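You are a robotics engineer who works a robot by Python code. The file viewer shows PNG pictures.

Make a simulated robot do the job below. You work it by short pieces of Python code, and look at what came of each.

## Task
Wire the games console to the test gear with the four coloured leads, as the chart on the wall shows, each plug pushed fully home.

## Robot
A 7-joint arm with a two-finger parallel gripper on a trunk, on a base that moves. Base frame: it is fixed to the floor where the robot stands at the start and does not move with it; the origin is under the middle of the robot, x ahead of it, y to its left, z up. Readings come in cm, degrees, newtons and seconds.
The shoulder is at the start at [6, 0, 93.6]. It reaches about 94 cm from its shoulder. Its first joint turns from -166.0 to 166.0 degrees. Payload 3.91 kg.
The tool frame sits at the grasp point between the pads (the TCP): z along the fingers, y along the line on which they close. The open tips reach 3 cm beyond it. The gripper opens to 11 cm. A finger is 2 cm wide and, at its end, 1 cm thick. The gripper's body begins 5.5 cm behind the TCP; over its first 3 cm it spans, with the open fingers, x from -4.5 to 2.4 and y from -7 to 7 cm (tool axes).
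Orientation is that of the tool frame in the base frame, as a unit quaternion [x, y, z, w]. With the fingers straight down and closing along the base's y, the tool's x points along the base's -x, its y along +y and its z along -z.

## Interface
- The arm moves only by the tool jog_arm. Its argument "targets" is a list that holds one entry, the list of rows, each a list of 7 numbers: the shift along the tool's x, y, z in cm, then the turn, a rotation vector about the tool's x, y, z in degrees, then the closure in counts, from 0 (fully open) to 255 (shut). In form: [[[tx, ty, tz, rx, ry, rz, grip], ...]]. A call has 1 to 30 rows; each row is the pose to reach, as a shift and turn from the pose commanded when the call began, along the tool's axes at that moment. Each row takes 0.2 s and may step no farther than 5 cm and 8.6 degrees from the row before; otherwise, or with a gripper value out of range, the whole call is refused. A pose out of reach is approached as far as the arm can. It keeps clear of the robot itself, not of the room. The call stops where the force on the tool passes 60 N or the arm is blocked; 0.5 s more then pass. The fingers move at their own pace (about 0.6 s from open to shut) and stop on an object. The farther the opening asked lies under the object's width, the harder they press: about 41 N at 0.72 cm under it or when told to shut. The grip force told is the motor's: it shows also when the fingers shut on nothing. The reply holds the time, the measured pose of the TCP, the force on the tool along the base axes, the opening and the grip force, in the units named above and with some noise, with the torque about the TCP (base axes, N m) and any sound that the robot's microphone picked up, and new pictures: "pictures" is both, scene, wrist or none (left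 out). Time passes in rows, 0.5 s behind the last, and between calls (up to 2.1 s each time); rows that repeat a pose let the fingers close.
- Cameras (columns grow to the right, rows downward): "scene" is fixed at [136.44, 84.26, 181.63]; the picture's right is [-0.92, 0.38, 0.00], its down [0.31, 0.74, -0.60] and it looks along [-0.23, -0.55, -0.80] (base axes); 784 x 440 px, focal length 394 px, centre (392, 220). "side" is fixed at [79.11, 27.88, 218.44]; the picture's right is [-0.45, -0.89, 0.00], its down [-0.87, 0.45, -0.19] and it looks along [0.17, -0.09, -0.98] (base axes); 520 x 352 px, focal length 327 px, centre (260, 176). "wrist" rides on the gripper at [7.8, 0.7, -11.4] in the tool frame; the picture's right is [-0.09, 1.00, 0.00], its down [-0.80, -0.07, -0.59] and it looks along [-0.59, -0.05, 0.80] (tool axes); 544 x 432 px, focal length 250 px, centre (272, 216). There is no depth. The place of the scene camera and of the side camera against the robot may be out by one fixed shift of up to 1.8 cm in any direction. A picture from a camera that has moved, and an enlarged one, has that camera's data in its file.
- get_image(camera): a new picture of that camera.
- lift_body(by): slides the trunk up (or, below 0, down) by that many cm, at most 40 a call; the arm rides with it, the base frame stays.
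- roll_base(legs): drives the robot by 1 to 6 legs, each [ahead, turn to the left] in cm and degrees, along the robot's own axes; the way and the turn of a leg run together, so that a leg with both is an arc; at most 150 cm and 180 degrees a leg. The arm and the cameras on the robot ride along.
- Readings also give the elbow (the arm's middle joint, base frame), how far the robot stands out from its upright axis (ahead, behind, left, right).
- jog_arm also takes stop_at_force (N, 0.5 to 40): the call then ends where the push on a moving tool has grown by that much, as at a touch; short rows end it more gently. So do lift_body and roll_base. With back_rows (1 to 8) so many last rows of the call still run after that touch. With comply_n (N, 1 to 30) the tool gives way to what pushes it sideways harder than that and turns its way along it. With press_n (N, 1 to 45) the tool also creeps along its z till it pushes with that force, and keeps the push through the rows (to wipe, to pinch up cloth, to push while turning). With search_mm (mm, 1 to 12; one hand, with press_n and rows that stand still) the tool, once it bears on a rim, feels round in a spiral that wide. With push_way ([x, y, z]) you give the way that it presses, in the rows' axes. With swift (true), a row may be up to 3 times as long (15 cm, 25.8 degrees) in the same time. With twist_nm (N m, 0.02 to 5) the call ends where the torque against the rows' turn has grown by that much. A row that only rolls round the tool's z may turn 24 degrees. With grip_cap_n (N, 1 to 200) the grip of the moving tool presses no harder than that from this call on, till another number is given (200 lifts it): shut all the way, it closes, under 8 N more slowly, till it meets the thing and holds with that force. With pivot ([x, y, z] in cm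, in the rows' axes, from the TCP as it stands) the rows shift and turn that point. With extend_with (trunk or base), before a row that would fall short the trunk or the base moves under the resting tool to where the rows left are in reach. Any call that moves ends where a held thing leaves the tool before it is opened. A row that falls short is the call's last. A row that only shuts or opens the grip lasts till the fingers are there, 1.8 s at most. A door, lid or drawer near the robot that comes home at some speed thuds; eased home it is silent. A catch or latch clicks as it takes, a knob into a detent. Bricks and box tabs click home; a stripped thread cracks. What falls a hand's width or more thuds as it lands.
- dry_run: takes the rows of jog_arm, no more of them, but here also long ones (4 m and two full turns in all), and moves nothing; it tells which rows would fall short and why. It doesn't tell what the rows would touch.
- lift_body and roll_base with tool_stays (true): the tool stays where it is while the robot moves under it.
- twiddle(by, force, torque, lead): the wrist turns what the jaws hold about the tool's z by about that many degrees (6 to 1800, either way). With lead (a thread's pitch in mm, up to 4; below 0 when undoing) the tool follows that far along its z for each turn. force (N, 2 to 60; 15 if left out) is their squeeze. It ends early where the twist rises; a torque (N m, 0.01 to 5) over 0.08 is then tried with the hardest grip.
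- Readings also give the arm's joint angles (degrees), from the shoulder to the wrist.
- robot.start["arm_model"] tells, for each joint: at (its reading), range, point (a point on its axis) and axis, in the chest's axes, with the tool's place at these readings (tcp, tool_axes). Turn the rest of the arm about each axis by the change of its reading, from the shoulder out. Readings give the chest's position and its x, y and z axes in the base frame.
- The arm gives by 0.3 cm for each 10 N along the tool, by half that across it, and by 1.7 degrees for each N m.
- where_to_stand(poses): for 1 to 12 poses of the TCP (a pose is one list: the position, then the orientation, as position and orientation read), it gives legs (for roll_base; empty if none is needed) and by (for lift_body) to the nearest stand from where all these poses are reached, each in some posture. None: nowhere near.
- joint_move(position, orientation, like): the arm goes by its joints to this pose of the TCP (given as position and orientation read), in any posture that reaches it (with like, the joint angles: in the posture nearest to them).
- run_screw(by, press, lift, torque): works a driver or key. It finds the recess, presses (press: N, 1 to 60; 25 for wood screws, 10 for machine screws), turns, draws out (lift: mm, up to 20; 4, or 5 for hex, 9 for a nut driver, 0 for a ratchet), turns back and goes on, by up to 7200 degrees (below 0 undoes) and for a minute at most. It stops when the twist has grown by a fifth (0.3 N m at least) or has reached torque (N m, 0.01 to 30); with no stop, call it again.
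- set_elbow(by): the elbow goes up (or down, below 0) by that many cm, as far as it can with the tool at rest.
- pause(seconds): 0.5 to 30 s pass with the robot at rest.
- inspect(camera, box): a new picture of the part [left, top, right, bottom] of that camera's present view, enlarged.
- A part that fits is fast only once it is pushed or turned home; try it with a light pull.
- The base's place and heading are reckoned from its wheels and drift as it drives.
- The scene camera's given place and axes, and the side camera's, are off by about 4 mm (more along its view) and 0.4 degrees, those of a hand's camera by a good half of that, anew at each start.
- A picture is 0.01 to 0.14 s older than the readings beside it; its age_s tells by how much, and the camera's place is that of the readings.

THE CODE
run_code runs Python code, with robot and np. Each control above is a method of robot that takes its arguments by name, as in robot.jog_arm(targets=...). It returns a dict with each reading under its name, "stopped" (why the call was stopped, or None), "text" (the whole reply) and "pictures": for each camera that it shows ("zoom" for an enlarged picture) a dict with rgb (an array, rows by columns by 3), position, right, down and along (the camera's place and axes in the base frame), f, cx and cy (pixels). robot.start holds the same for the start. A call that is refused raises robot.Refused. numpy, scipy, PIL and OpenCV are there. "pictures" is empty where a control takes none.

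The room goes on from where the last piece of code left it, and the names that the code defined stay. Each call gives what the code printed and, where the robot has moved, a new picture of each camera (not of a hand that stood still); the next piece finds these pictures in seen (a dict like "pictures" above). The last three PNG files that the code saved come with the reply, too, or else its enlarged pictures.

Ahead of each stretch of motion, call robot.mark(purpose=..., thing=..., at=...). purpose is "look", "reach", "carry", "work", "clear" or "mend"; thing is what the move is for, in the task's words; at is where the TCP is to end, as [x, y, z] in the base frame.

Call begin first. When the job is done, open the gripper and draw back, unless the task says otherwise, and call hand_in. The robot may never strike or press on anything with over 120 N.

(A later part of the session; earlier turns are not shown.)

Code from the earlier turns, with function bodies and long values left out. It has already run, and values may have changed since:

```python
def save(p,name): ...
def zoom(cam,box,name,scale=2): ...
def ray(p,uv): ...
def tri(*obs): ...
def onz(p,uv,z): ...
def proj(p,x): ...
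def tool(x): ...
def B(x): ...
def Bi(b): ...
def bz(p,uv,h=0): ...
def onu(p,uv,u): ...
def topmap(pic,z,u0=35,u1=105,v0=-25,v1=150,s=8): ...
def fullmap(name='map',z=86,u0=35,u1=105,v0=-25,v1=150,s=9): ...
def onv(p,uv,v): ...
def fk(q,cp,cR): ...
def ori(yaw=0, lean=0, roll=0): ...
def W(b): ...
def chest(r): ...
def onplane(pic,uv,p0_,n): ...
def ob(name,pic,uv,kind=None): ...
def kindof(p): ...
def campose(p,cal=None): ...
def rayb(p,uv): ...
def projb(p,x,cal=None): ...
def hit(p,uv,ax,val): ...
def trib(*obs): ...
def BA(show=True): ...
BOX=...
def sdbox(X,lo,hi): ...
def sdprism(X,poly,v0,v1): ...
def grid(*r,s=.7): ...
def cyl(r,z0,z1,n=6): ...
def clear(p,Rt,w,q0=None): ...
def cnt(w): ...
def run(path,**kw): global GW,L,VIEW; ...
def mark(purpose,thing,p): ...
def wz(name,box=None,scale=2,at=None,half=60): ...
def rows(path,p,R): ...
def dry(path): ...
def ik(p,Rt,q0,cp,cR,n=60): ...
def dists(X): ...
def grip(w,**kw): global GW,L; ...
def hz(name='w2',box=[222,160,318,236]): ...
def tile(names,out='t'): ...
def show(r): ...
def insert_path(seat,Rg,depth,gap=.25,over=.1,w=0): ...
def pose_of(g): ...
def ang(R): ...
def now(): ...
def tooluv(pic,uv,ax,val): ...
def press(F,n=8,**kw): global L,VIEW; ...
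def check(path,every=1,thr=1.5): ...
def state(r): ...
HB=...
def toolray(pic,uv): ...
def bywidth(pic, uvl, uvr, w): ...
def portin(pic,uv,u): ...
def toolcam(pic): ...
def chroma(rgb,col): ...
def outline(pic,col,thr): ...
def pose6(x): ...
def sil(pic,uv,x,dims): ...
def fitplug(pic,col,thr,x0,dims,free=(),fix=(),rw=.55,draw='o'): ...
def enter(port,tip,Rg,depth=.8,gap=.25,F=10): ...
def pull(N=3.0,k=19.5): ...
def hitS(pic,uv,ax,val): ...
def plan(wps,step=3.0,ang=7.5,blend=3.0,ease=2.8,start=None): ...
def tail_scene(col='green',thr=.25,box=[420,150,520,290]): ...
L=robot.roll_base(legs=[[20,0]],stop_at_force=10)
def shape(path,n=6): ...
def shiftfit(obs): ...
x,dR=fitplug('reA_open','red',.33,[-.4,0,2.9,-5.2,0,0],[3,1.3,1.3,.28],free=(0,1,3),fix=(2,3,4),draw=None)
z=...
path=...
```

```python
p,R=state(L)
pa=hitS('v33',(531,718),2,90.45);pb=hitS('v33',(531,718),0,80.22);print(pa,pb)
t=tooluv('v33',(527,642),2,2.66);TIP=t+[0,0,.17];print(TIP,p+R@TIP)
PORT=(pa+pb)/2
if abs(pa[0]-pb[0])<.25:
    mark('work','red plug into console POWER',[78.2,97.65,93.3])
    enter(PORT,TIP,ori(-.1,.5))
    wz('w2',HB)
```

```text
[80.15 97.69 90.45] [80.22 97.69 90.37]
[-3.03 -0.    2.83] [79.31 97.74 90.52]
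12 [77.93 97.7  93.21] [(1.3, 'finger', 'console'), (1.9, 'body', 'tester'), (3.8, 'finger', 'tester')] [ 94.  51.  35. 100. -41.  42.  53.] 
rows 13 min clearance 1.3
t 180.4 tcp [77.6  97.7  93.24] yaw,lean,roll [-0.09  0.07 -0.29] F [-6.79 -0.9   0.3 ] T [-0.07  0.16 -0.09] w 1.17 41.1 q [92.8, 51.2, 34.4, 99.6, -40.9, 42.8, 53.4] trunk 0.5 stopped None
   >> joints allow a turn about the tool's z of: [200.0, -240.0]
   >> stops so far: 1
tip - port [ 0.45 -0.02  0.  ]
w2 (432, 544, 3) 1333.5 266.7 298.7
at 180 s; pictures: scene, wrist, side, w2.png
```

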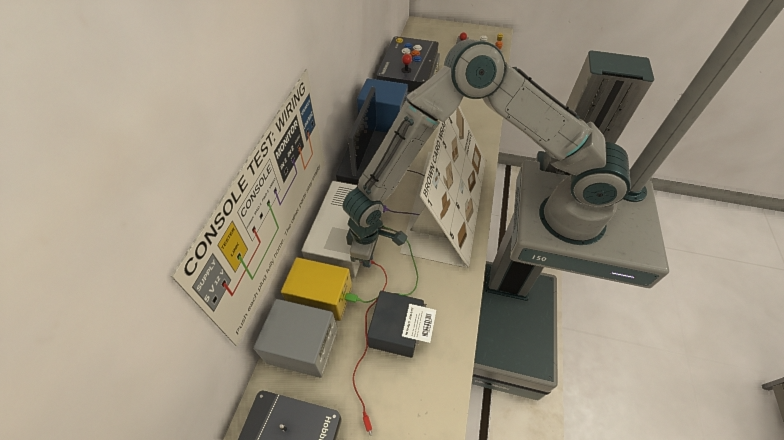

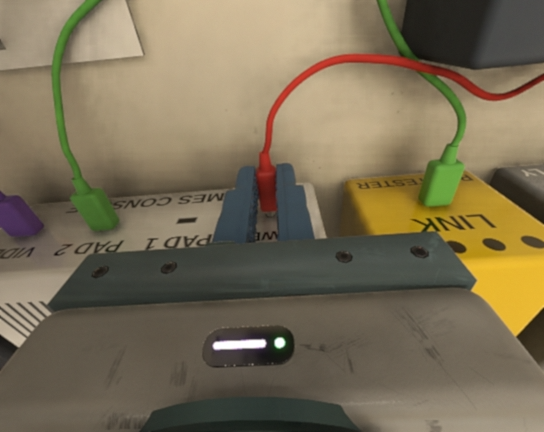

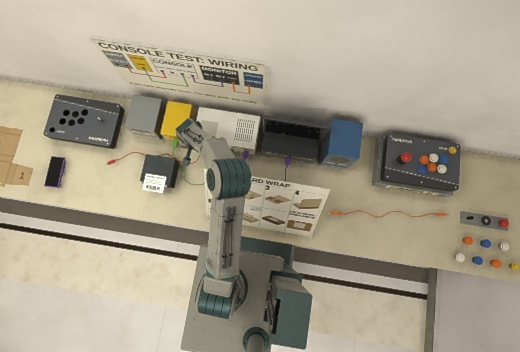

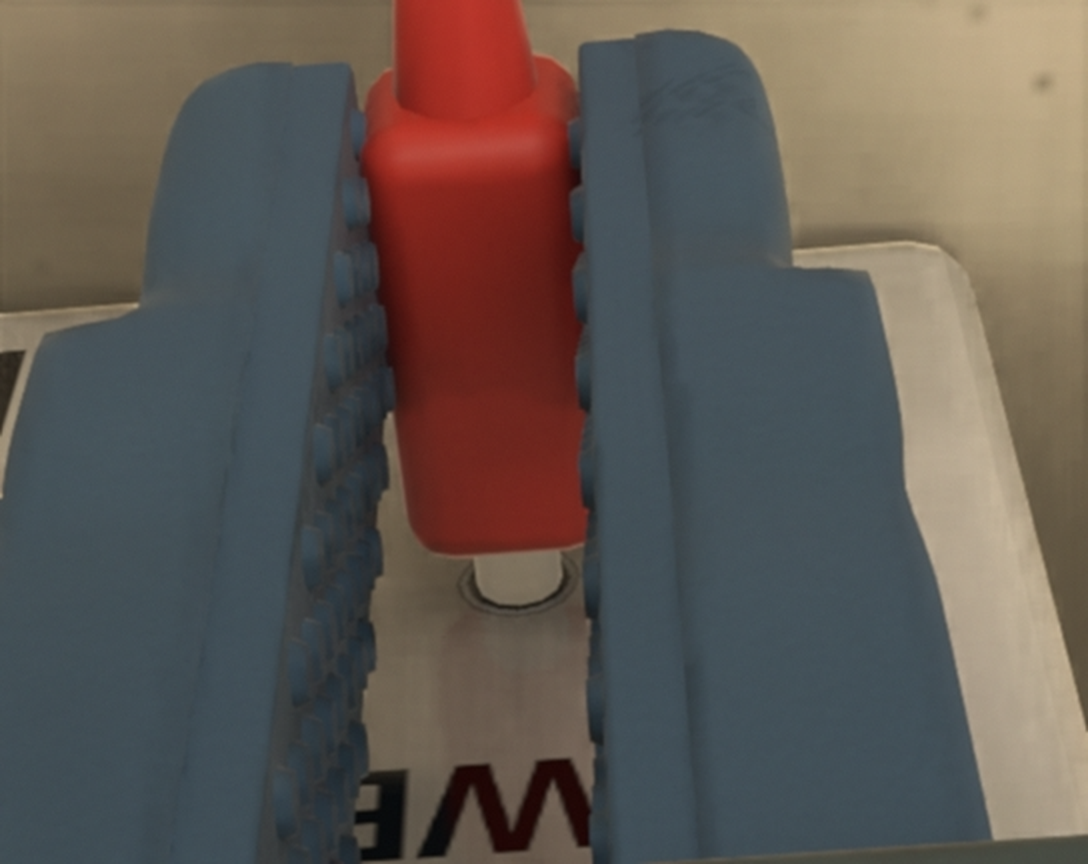

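```python
press(20,9)
if 'snap' in L['text']: pull(2.5,20)
wz('w2',HB,1);zoom('scene',[330,380,410,440],'g1');zoom('side',[80,135,150,190],'g2')
```

```text
t 182.3 tcp [78.19 97.71 93.26] yaw,lean,roll [ 0.13 -0.81 -0.58] F [-20.8   -2.26   3.4 ] T [-0.12  0.41 -0.03] w 1.17 40.7 q [92.8, 52.3, 34.6, 97.3, -40.0, 44.7, 51.7] trunk 0.5 stopped None
   >> mean force: [-12.72, 6.3, 2.73]
   >> joints allow a turn about the tool's z of: [190.0, -240.0]
   >> heard: snap
   >> stops so far: 1
   mean F (bench) [-13.98  -2.46   2.73]
t 183.8 tcp [78.12 97.73 93.2 ] yaw,lean,roll [-0.09  0.71 -0.21] F [ 6.62  0.28 -1.  ] T [ 0.   -0.16  0.  ] w 1.17 40.7 q [92.4, 51.0, 33.7, 99.4, -41.0, 42.0, 53.4] trunk 0.5 stopped None
   >> joints allow a turn about the tool's z of: [200.0, -240.0]
   >> stops so far: 1
w2 (432, 544, 3) 1333.5 266.7 298.7
g1 (440, 784, 3) 2891.3 553.3 -1173.3
g2 (352, 520, 3) 2092.6 1188.0 262.4
at 184 s; pictures: scene, wrist, side, w2.png, g1.png, g2.png
```

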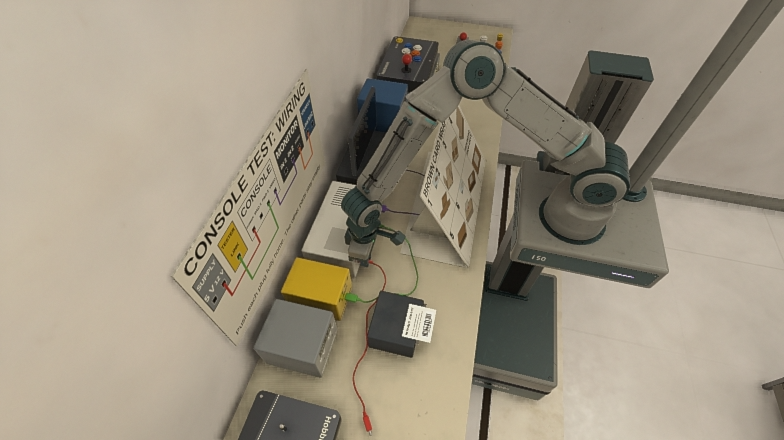

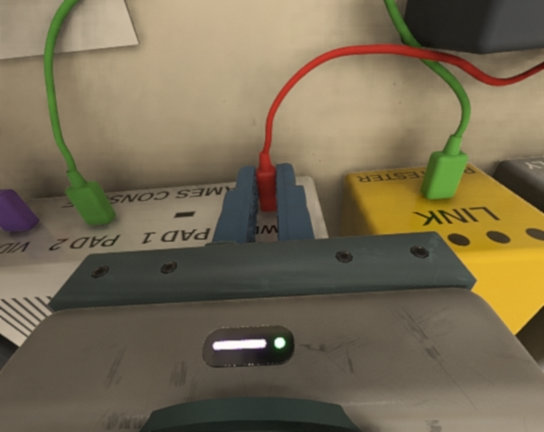

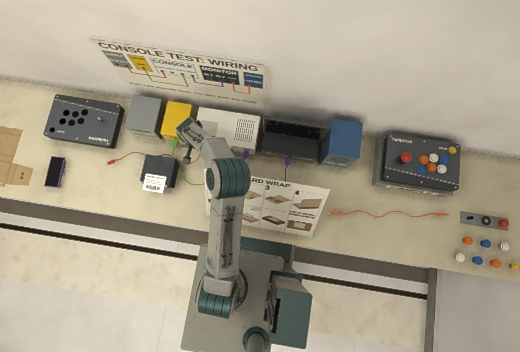

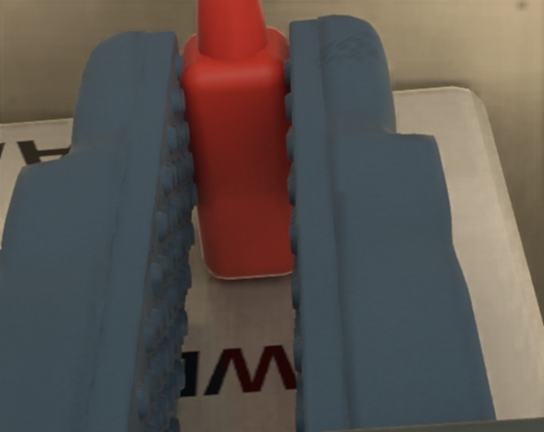

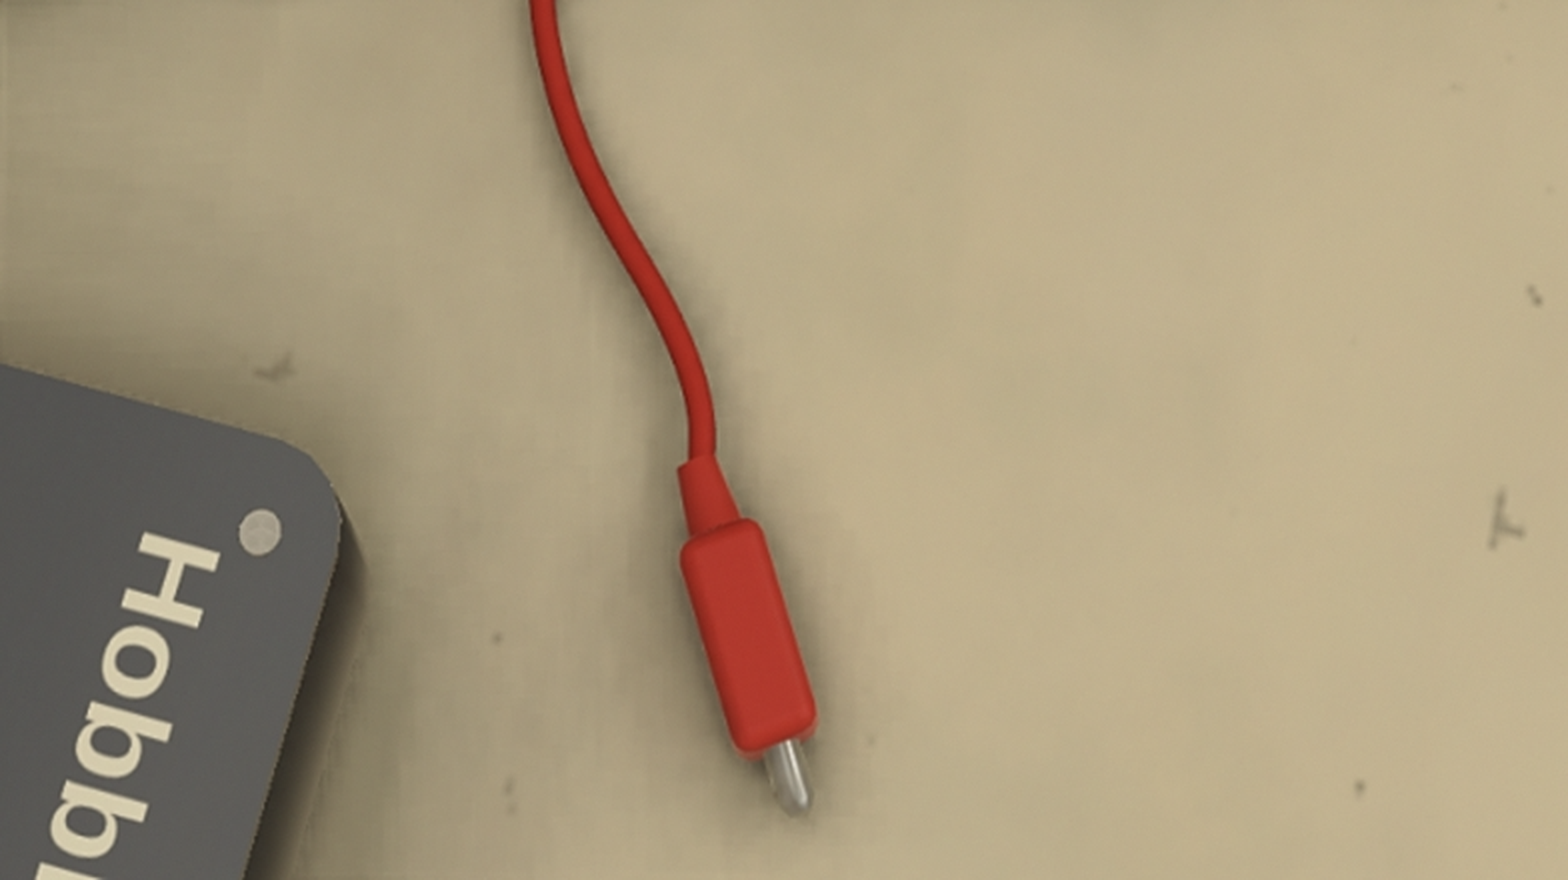

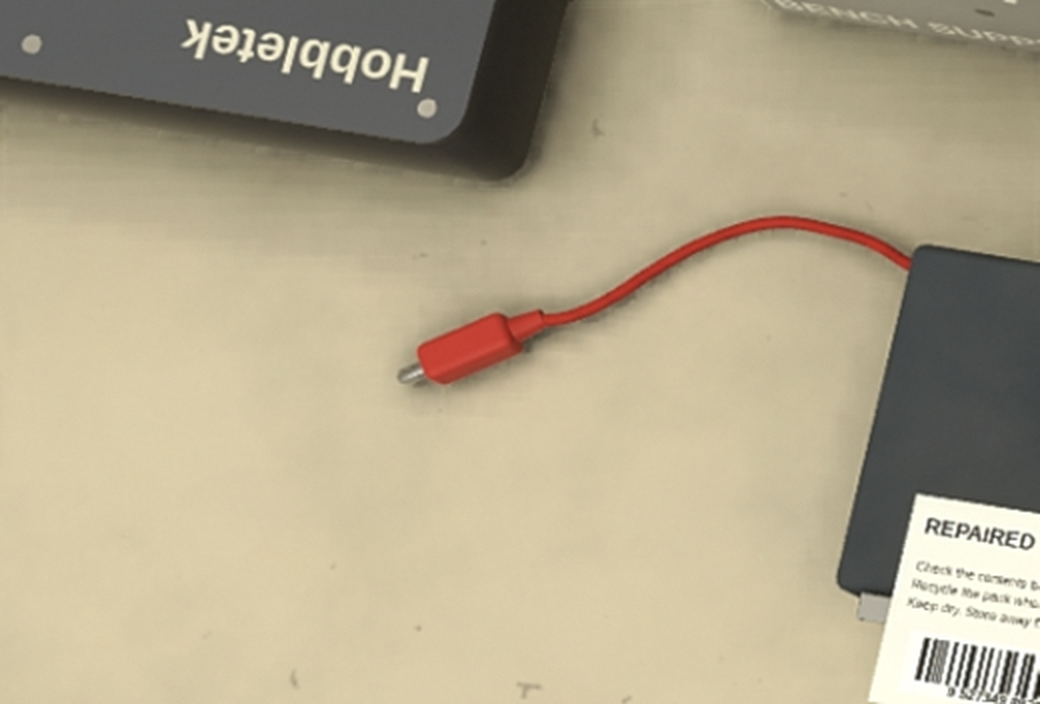

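```python
_clear=clear
def clear(p,Rt,w,q0=None):
    out,q,e=_clear(p,Rt,w,q0);x,R,pts,axs=fk(q,*chest(L))
    X=np.vstack([np.linspace(pts[1],pts[3],12),np.linspace(pts[3],pts[4],5)])
    out+=[(round(float(d-6.5),1),'elbow',o) for o,d in dists(X).items()]
    return sorted(out),q,e
print(trib(('g1',(798,810)),('g2',(401,378))),trib(('g1',(697,461)),('g2',(542,319))))
t=hit('g1',(798,810),2,86.6);a=hit('g1',(697,461),2,86.6);d=t-a;d/=np.linalg.norm(d);yaw=np.degrees(np.arctan2(d[1],d[0]));print(t,a,yaw)
Rg=ori(yaw,8);g=t-2.85*d;g[2]=86.25;g=g-Rg@[0,0,3];print(g)
GW=3.2
path=plan([((77.7,97.7,96),ori(2,1),3.2),((75.5,105,100),ori(28,3),3.2),((72.5,121,101),ori(82,6),3.2),(g+[0,-1,7.5],ori(yaw-3,8),3.2),(g+[0,0,3.3],Rg,3.2)],step=3.5,ang=7.5,blend=2.5)
check(path);dry(path)
q=None
for a_ in path: c_,q,e=clear(a_[0],a_[1],3,q)
c_,q,e=clear(g,Rg,3.2,q);print(c_[:3],[k for k in c_ if k[1]=='elbow'][:2],q,fk(q,*chest(L))[2][3])
```

```text
(array([ 66.08, 136.04,  86.61]), [0.018, 0.018]) (array([ 68.73, 132.02,  86.72]), [0.043, 0.043])
[ 66.09 136.04  86.6 ] [ 68.79 132.    86.6 ] 123.7114096529393
[ 67.91 133.32  89.22]
0 [77.94 97.72 94.42] [(1.2, 'finger', 'console'), (2.9, 'finger', 'tester'), (3.1, 'body', 'tester')] [ 94.  49.  35. 100. -40.  43.  52.] 
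19 [ 67.91 133.32  92.52] [(1.9, 'finger', 'stickL'), (4.8, 'body', 'stickL'), (7.2, 'motor', 'stickL')] [ 63.  77.  60.  61. -57.  65. -46.] 
rows 20 min clearance 1.2
dry: every row is in reach
[(1.5, 'body', 'stickL'), (1.7, 'finger', 'stickL'), (5.0, 'motor', 'stickL')] [(6.2, 'elbow', 'card'), (13.5, 'elbow', 'rib')] [ 62.56  80.05  58.95  60.36 -58.31  63.23 -45.78] [ 60.6   98.74 120.59]
at 184 s; pictures: scene, wrist, side
```

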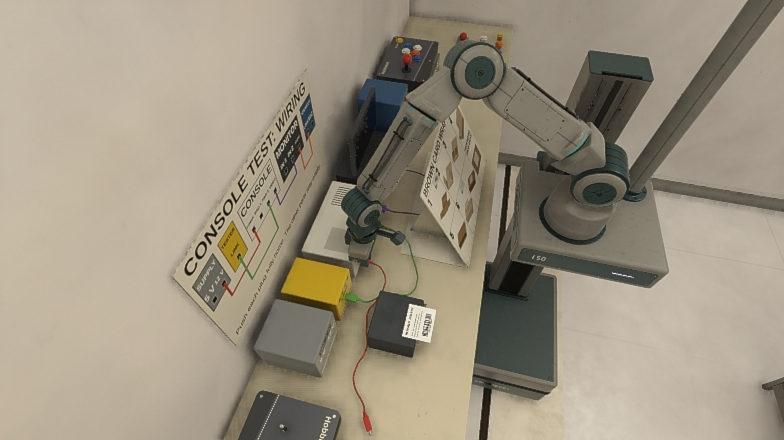

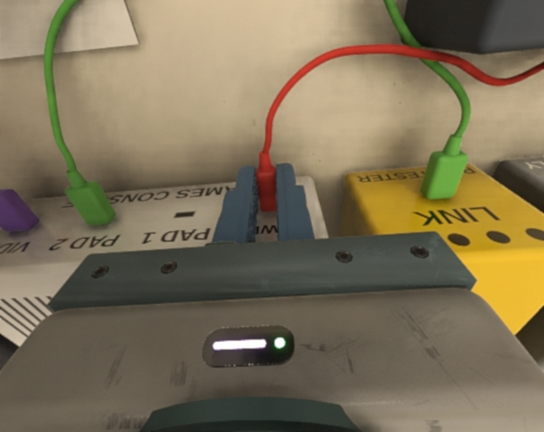

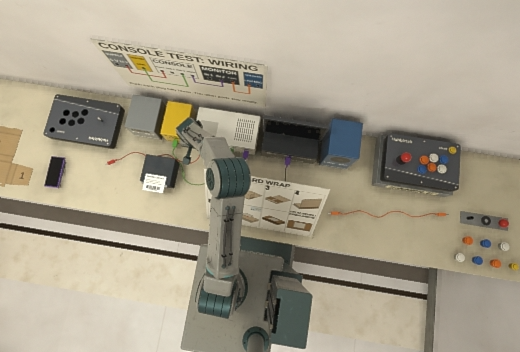

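```python
s_=trib(('g1',(260,532)),('g2',(427,108)));print(s_)
if s_[0][2]<93:
    mark('clear','red plug in console POWER',[77.7,97.7,96]);grip(3.2)
    mark('reach','red lead, free plug',g);run(path)
    wz('w2',at=t-2.4*d,half=48);zoom('side',[165,125,265,193],'g2')
```

```text
(array([ 73.94, 135.13,  91.2 ]), [0.004, 0.004])
t 184.8 tcp [78.14 97.78 93.25] yaw,lean,roll [-0.04  0.81 -0.3 ] F [ 0.53 -0.73 -0.4 ] T [0.01 0.01 0.01] w 3.16 0.0 q [92.3, 50.9, 33.6, 99.3, -40.9, 42.0, 53.3] trunk 0.5 stopped None
   >> mean force: [-0.36, -0.54, -0.51]
   >> joints allow a turn about the tool's z of: [200.0, -240.0]
   >> stops so far: 1
   mean F (bench) [ 0.03 -0.65 -0.51]
t 189.2 tcp [ 67.61 133.33  92.52] yaw,lean,roll [123.52   8.37   0.47] F [-1.19 -1.25  0.2 ] T [0.02 0.01 0.02] w 3.16 0.0 q [62.7, 77.6, 59.9, 60.4, -56.3, 65.6, -45.8] trunk 0.5 stopped None
   >> joints allow a turn about the tool's z of: [260.0, -130.0]
   >> stops so far: 1
w2 (432, 544, 3) 1416.8 323.0 550.3
g2 (352, 520, 3) 1692.5 492.9 264.0
at 189 s; pictures: scene, wrist, side, w2.png, g2.png
```

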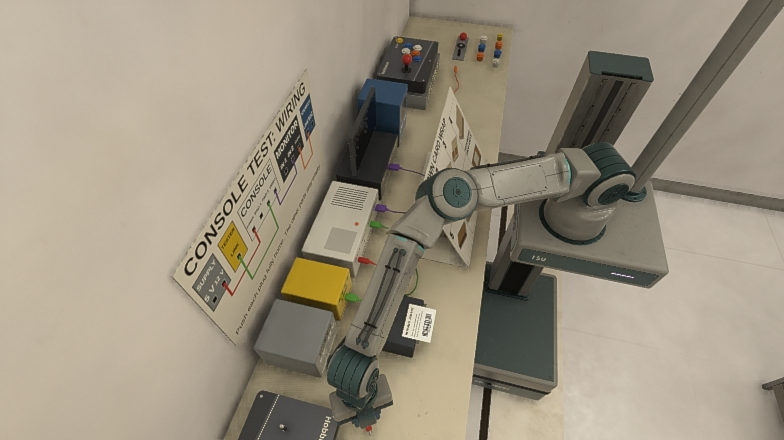

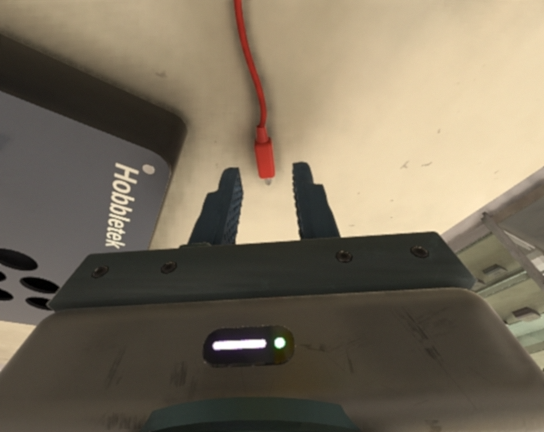

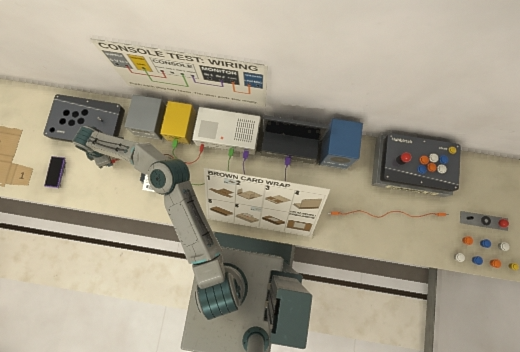

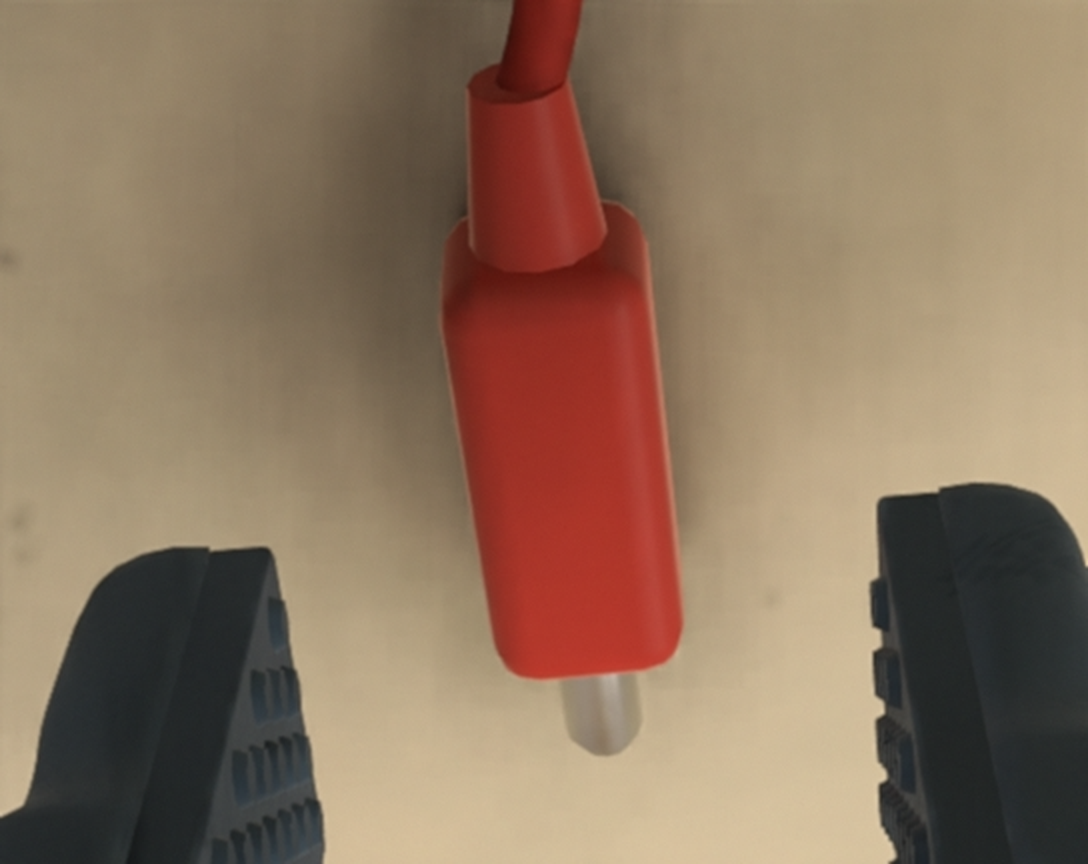

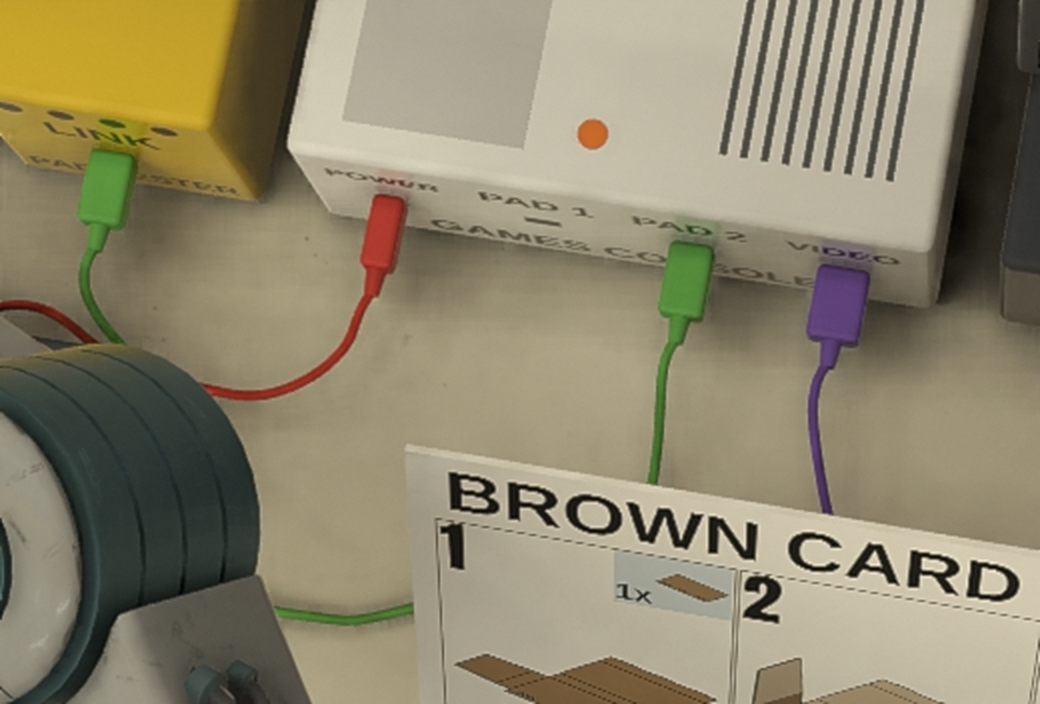

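```python
BOX['stickL']=(73.2,94,133.5,160,91.6)
a=hitS('w2',(519,82),2,86.6);t=hitS('w2',(605,755),2,86.76)
d=(t-a);d[2]=0;d/=np.linalg.norm(d);yaw=np.degrees(np.arctan2(d[1],d[0]));print(a,t,yaw)
Rg=ori(yaw,8);g=t-2.85*d;g[2]=86.25;g=g-Rg@[0,0,3];print(g)
path=plan([(g,Rg,3.2)],step=1.0,blend=1);check(path)
run(path,stop_at_force=6)
wz('reB_open',HB)
if not L['stopped']: grip(0)
wz('reB_grip',HB)
x,_=fitplug('reB_open','red',.33,[-.4,0,2.65,0,8,0],dR,draw=None)
p,R=state(L);tt=hitS('reB_grip',(520,600),2,86.6);print(R.T@(tt-p))
```

```text
[ 68.74 131.92  86.6 ] [ 66.03 135.96  86.76] 123.7907464715304
[ 67.84 133.25  89.22]
5 [ 67.84 133.25  89.22] [(1.8, 'finger', 'stickL'), (2.9, 'body', 'stickL'), (5.9, 'motor', 'stickL')] [ 63.  80.  59.  61. -58.  63. -46.] 
rows 6 min clearance 1.8
t 191.1 tcp [ 67.88 133.22  89.19] yaw,lean,roll [123.95   7.79   0.05] F [-0.58 -0.05  0.  ] T [-0.04 -0.    0.03] w 3.16 0.0 q [62.0, 79.9, 57.7, 59.8, -57.3, 63.0, -46.4] trunk 0.5 stopped None
   >> joints allow a turn about the tool's z of: [260.0, -130.0]
   >> stops so far: 1
reB_open (432, 544, 3) 1333.5 266.7 298.7
t 191.7 tcp [ 67.88 133.25  89.23] yaw,lean,roll [123.94   7.77  -0.06] F [-0.08  0.44  0.  ] T [-0.02 -0.01 -0.02] w 1.19 41.1 q [61.9, 79.9, 57.7, 59.7, -57.3, 63.0, -46.4] trunk 0.5 stopped None
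   >> mean force: [-0.05, -0.14, 0.01]
   >> joints allow a turn about the tool's z of: [260.0, -130.0]
   >> stops so far: 1
   mean F (bench) [ 0.04 -0.14  0.01]
reB_grip (432, 544, 3) 1333.5 266.7 298.7
reB_open centre [-0.56 -0.05  2.58] rot xyz [ 0.34  9.59 -0.29] dims [2.92 1.25 1.3  0.26] n 179 rms 0.004
[-2.98 -0.05  3.06]
at 192 s; pictures: scene, wrist, side, reB_open.png, reB_grip.png
```

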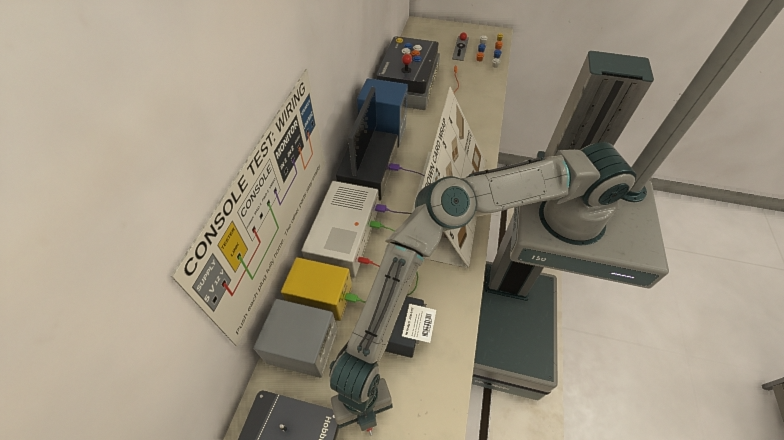

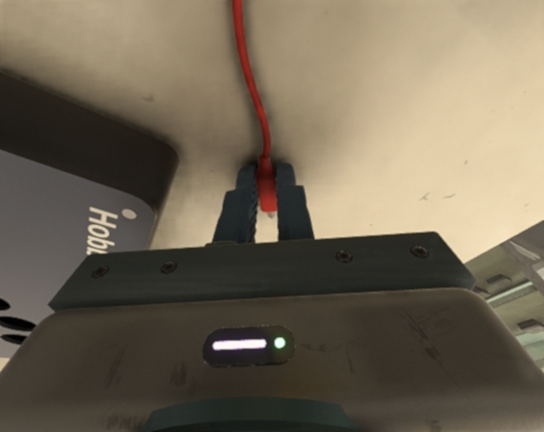

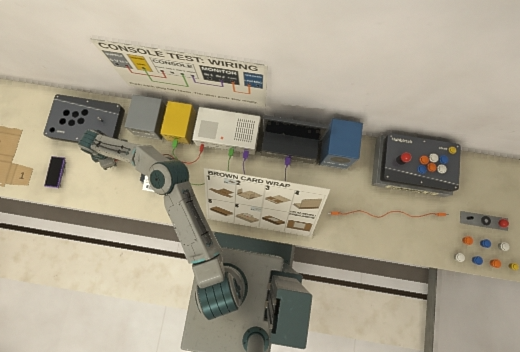

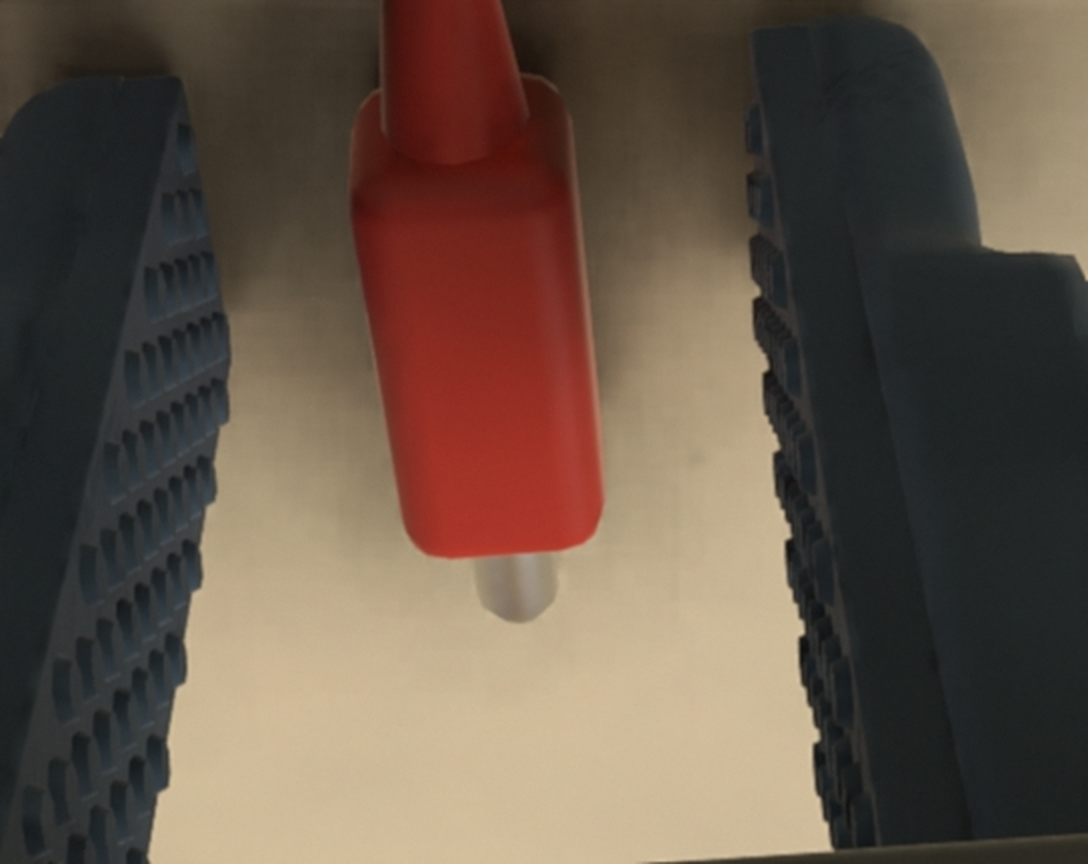

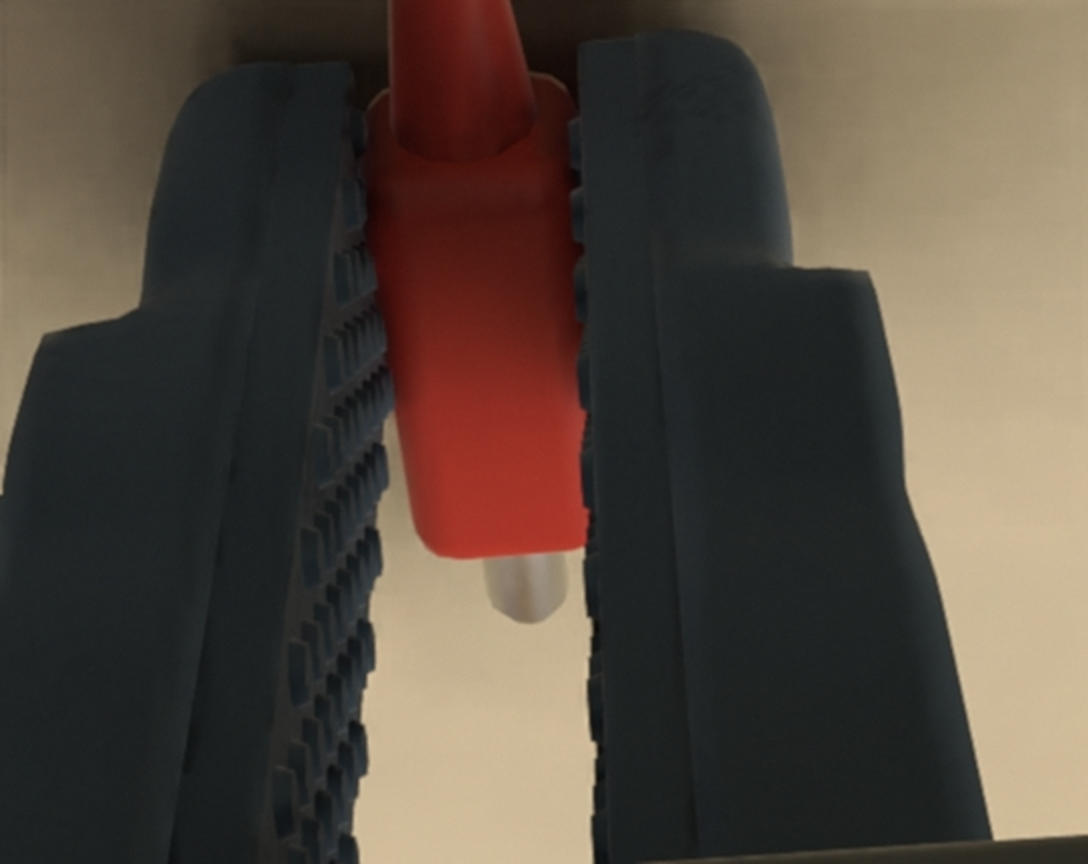

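```python
path=plan([((69,131.5,92.5),ori(122,8)),((73.5,127,94),ori(110,8)),((75.8,121.5,94.2),ori(88,8)),((75.9,119,93.6),ori(50,8)),((75.9,118.8,92.95),ori(0,8.8))],step=2.4,ang=7,blend=2)
if check(path,thr=1.5)>.8 and dry(path):
    mark('carry','red plug to supply 12 V',[75.9,118.8,92.95]);run(path)
    wz('v38',HB);zoom('scene',[290,210,470,400],'g1')
```

```text
21 [ 75.9  118.8   92.95] [(2.7, 'finger', 'printer'), (2.8, 'finger', 'supply'), (2.8, 'motor', 'supply')] [ 66.  57.  30.  82. -45.  46.  72.] 
rows 22 min clearance 1.8
dry: every row is in reach
t 196.4 tcp [ 75.91 118.67  92.88] yaw,lean,roll [0.17 8.86 0.2 ] F [ 0.32 -0.26 -0.1 ] T [-0.04  0.01  0.02] w 1.19 40.7 q [66.3, 58.0, 30.4, 82.2, -45.4, 46.0, 72.6] trunk 0.5 stopped None
   >> joints allow a turn about the tool's z of: [160.0, -250.0]
   >> stops so far: 1
v38 (432, 544, 3) 1333.5 266.7 298.7
g1 (440, 784, 3) 913.0 419.8 23.2
at 196 s; pictures: scene, wrist, side, v38.png, g1.png
```

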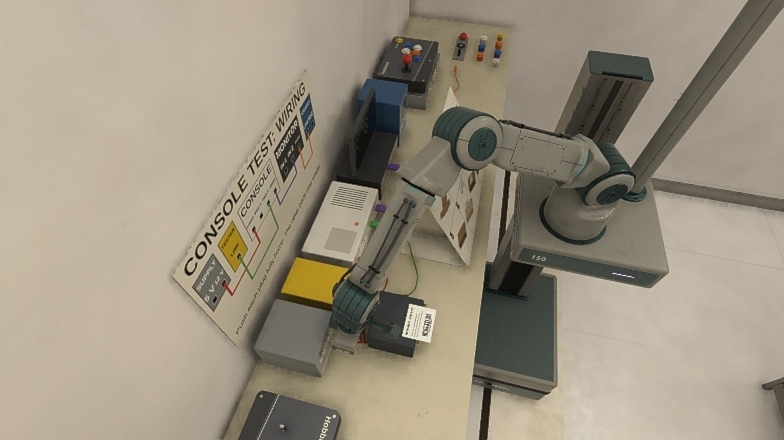

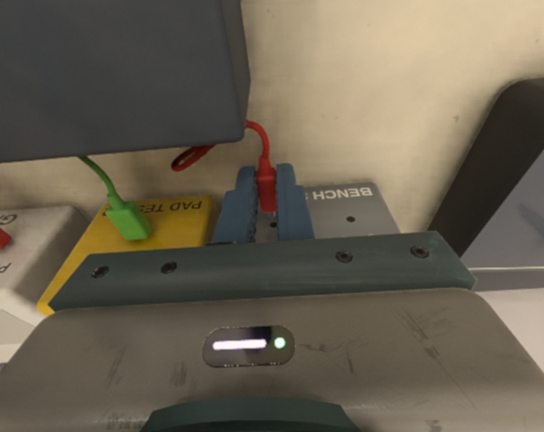

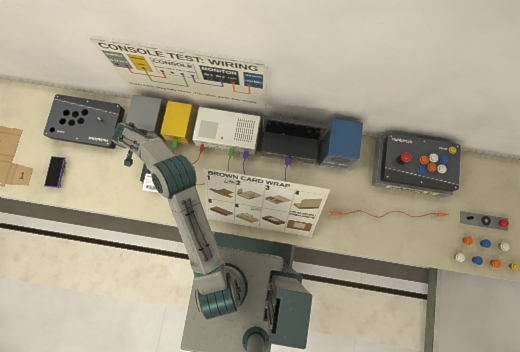

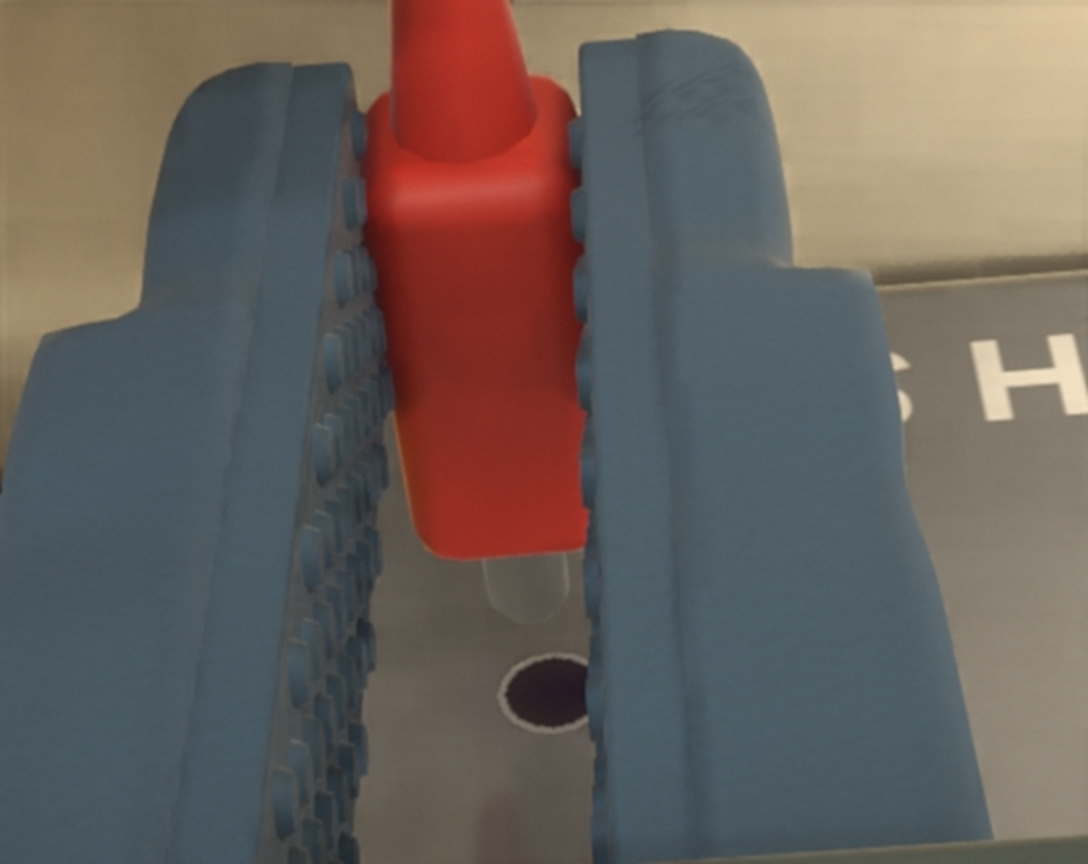

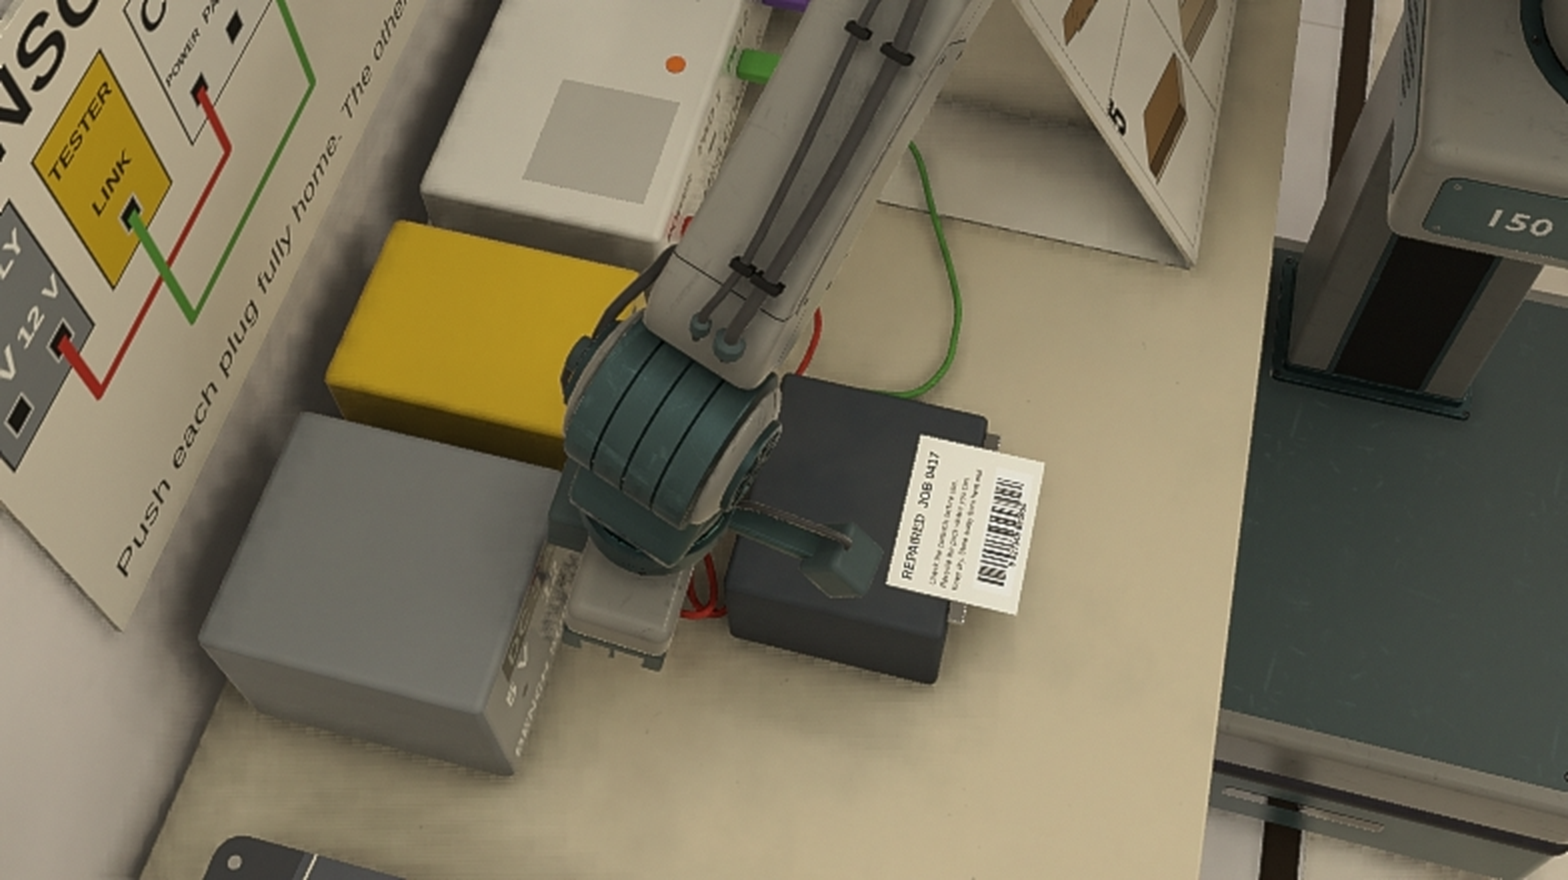

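```python
p,R=state(L)
pa=hitS('v38',(554.5,693),2,90.43);pb=hitS('v38',(554.5,693),0,80.1);print(pa,pb)
t=tooluv('v38',(530,624),2,2.80);TIP=t+[.025,0,.17];print(TIP,p+R@TIP)
PORT=(pa+pb)/2
if abs(pa[0]-pb[0])<.25:
    mark('work','red plug into supply 12 V',[77.7,118.8,92.9])
    enter(PORT,TIP,ori(-.2,9))
    wz('w2',HB)
```

```text
[ 80.14 118.81  90.43] [ 80.1  118.81  90.47]
[-2.97  0.02  2.97] [ 79.3  118.71  90.4 ]
11 [ 77.52 118.8   92.92] [(1.2, 'finger', 'supply'), (2.2, 'body', 'tester'), (2.3, 'body', 'supply')] [ 67.  59.  31.  79. -45.  47.  71.] 
rows 12 min clearance 1.2
t 199.6 tcp [ 77.13 118.84  93.03] yaw,lean,roll [-0.45  8.54  0.  ] F [-3.53 -0.61  1.5 ] T [-0.05  0.02  0.01] w 1.17 41.3 q [66.7, 59.5, 31.1, 78.8, -45.0, 48.1, 71.2] trunk 0.6 stopped stopped in row 12: the force on the tool changed by as much as was asked; the commanded pose now lies on the row's line, as far along as the tool got
   >> joints allow a turn about the tool's z of: [160.0, -250.0]
   >> stops so far: 1
   >> stopped in row 12: the force on the tool changed by as much as was asked; the commanded pose now lies on the row's line, as far along as the tool got
tip - port [0.38 0.02 0.08]
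w2 (432, 544, 3) 1333.5 266.7 298.7
at 200 s; pictures: scene, wrist, side, w2.png
```

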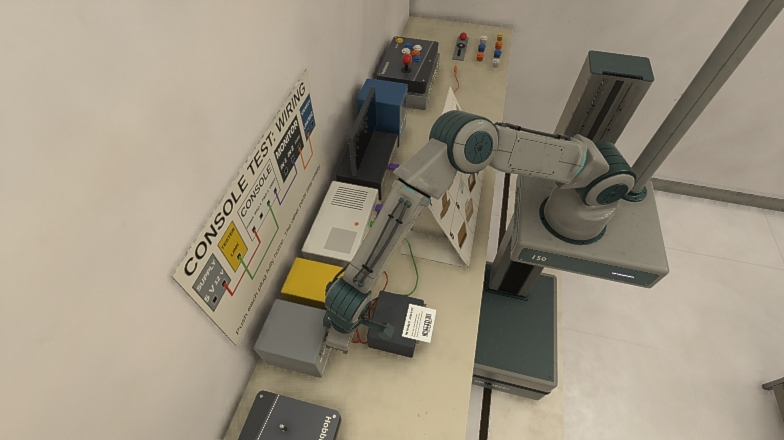

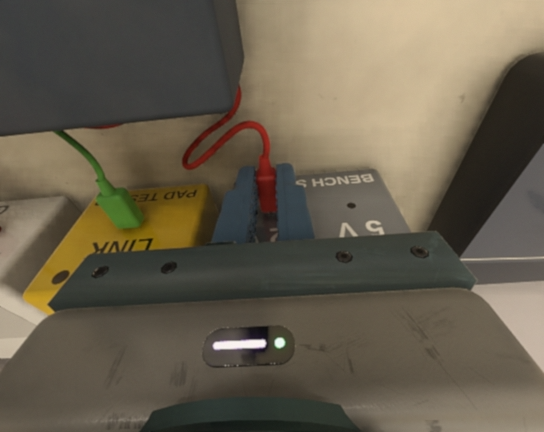

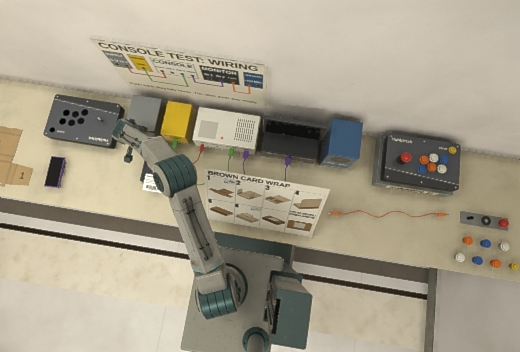

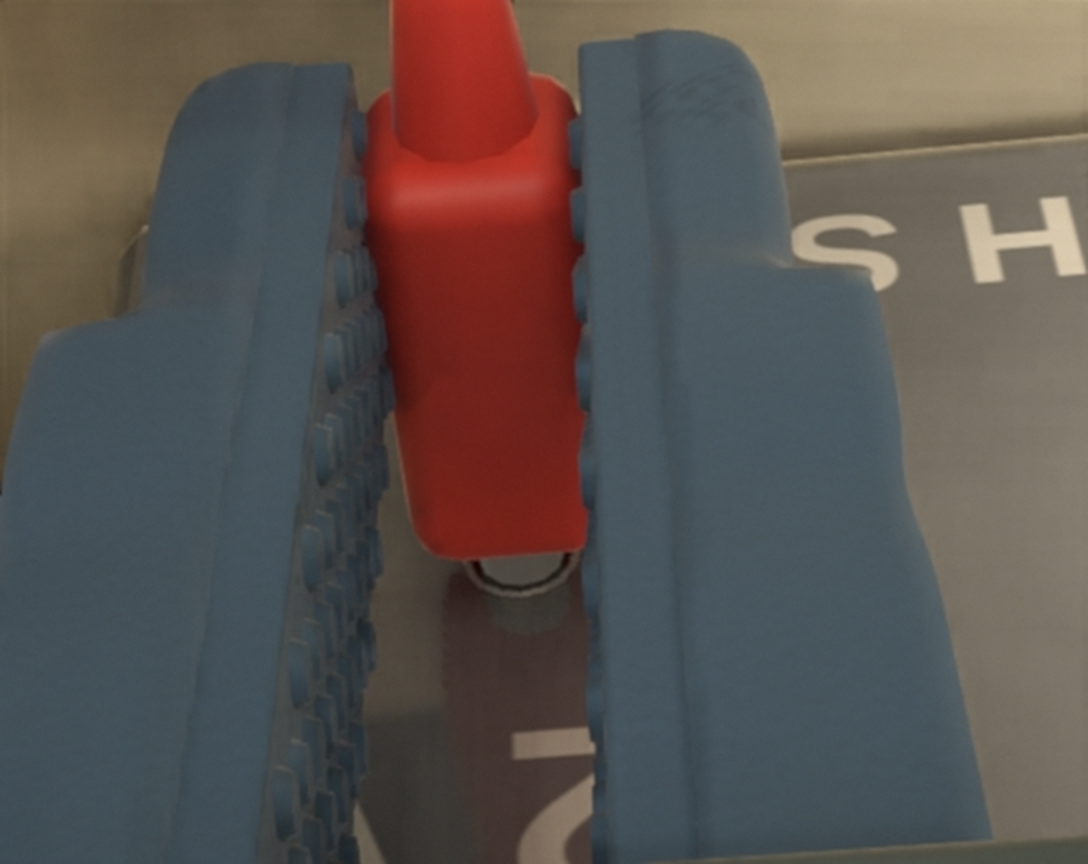

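```python
press(20,10)
if 'snap' in L['text']: pull(2.5,22)
wz('w2',HB,1);zoom('side',[280,110,460,250],'g2');zoom('scene',[340,40,500,190],'g1')
```

```text
t 201.8 tcp [ 77.59 118.93  93.01] yaw,lean,roll [-0.34  7.87 -0.19] F [-18.77  -3.     2.6 ] T [-0.12  0.46  0.  ] w 1.17 41.4 q [66.9, 60.6, 31.4, 76.6, -44.0, 49.6, 69.2] trunk 0.6 stopped None
   >> mean force: [-13.85, 6.35, 2.62]
   >> joints allow a turn about the tool's z of: [160.0, -250.0]
   >> heard: snap
   >> stops so far: 1
   mean F (bench) [-14.92  -3.09   2.62]
t 203.2 tcp [ 77.56 118.94  92.92] yaw,lean,roll [-0.53  8.93  0.18] F [-1.75 -0.66  1.4 ] T [0.01 0.02 0.08] w 1.17 40.9 q [66.4, 59.6, 30.5, 78.4, -44.8, 47.8, 70.8] trunk 0.6 stopped None
   >> joints allow a turn about the tool's z of: [160.0, -250.0]
   >> stops so far: 1
w2 (432, 544, 3) 1333.5 266.7 298.7
g2 (352, 520, 3) 822.1 -16.6 165.9
g1 (440, 784, 3) 1156.5 309.9 528.0
at 203 s; pictures: scene, wrist, side, w2.png, g2.png, g1.png
```

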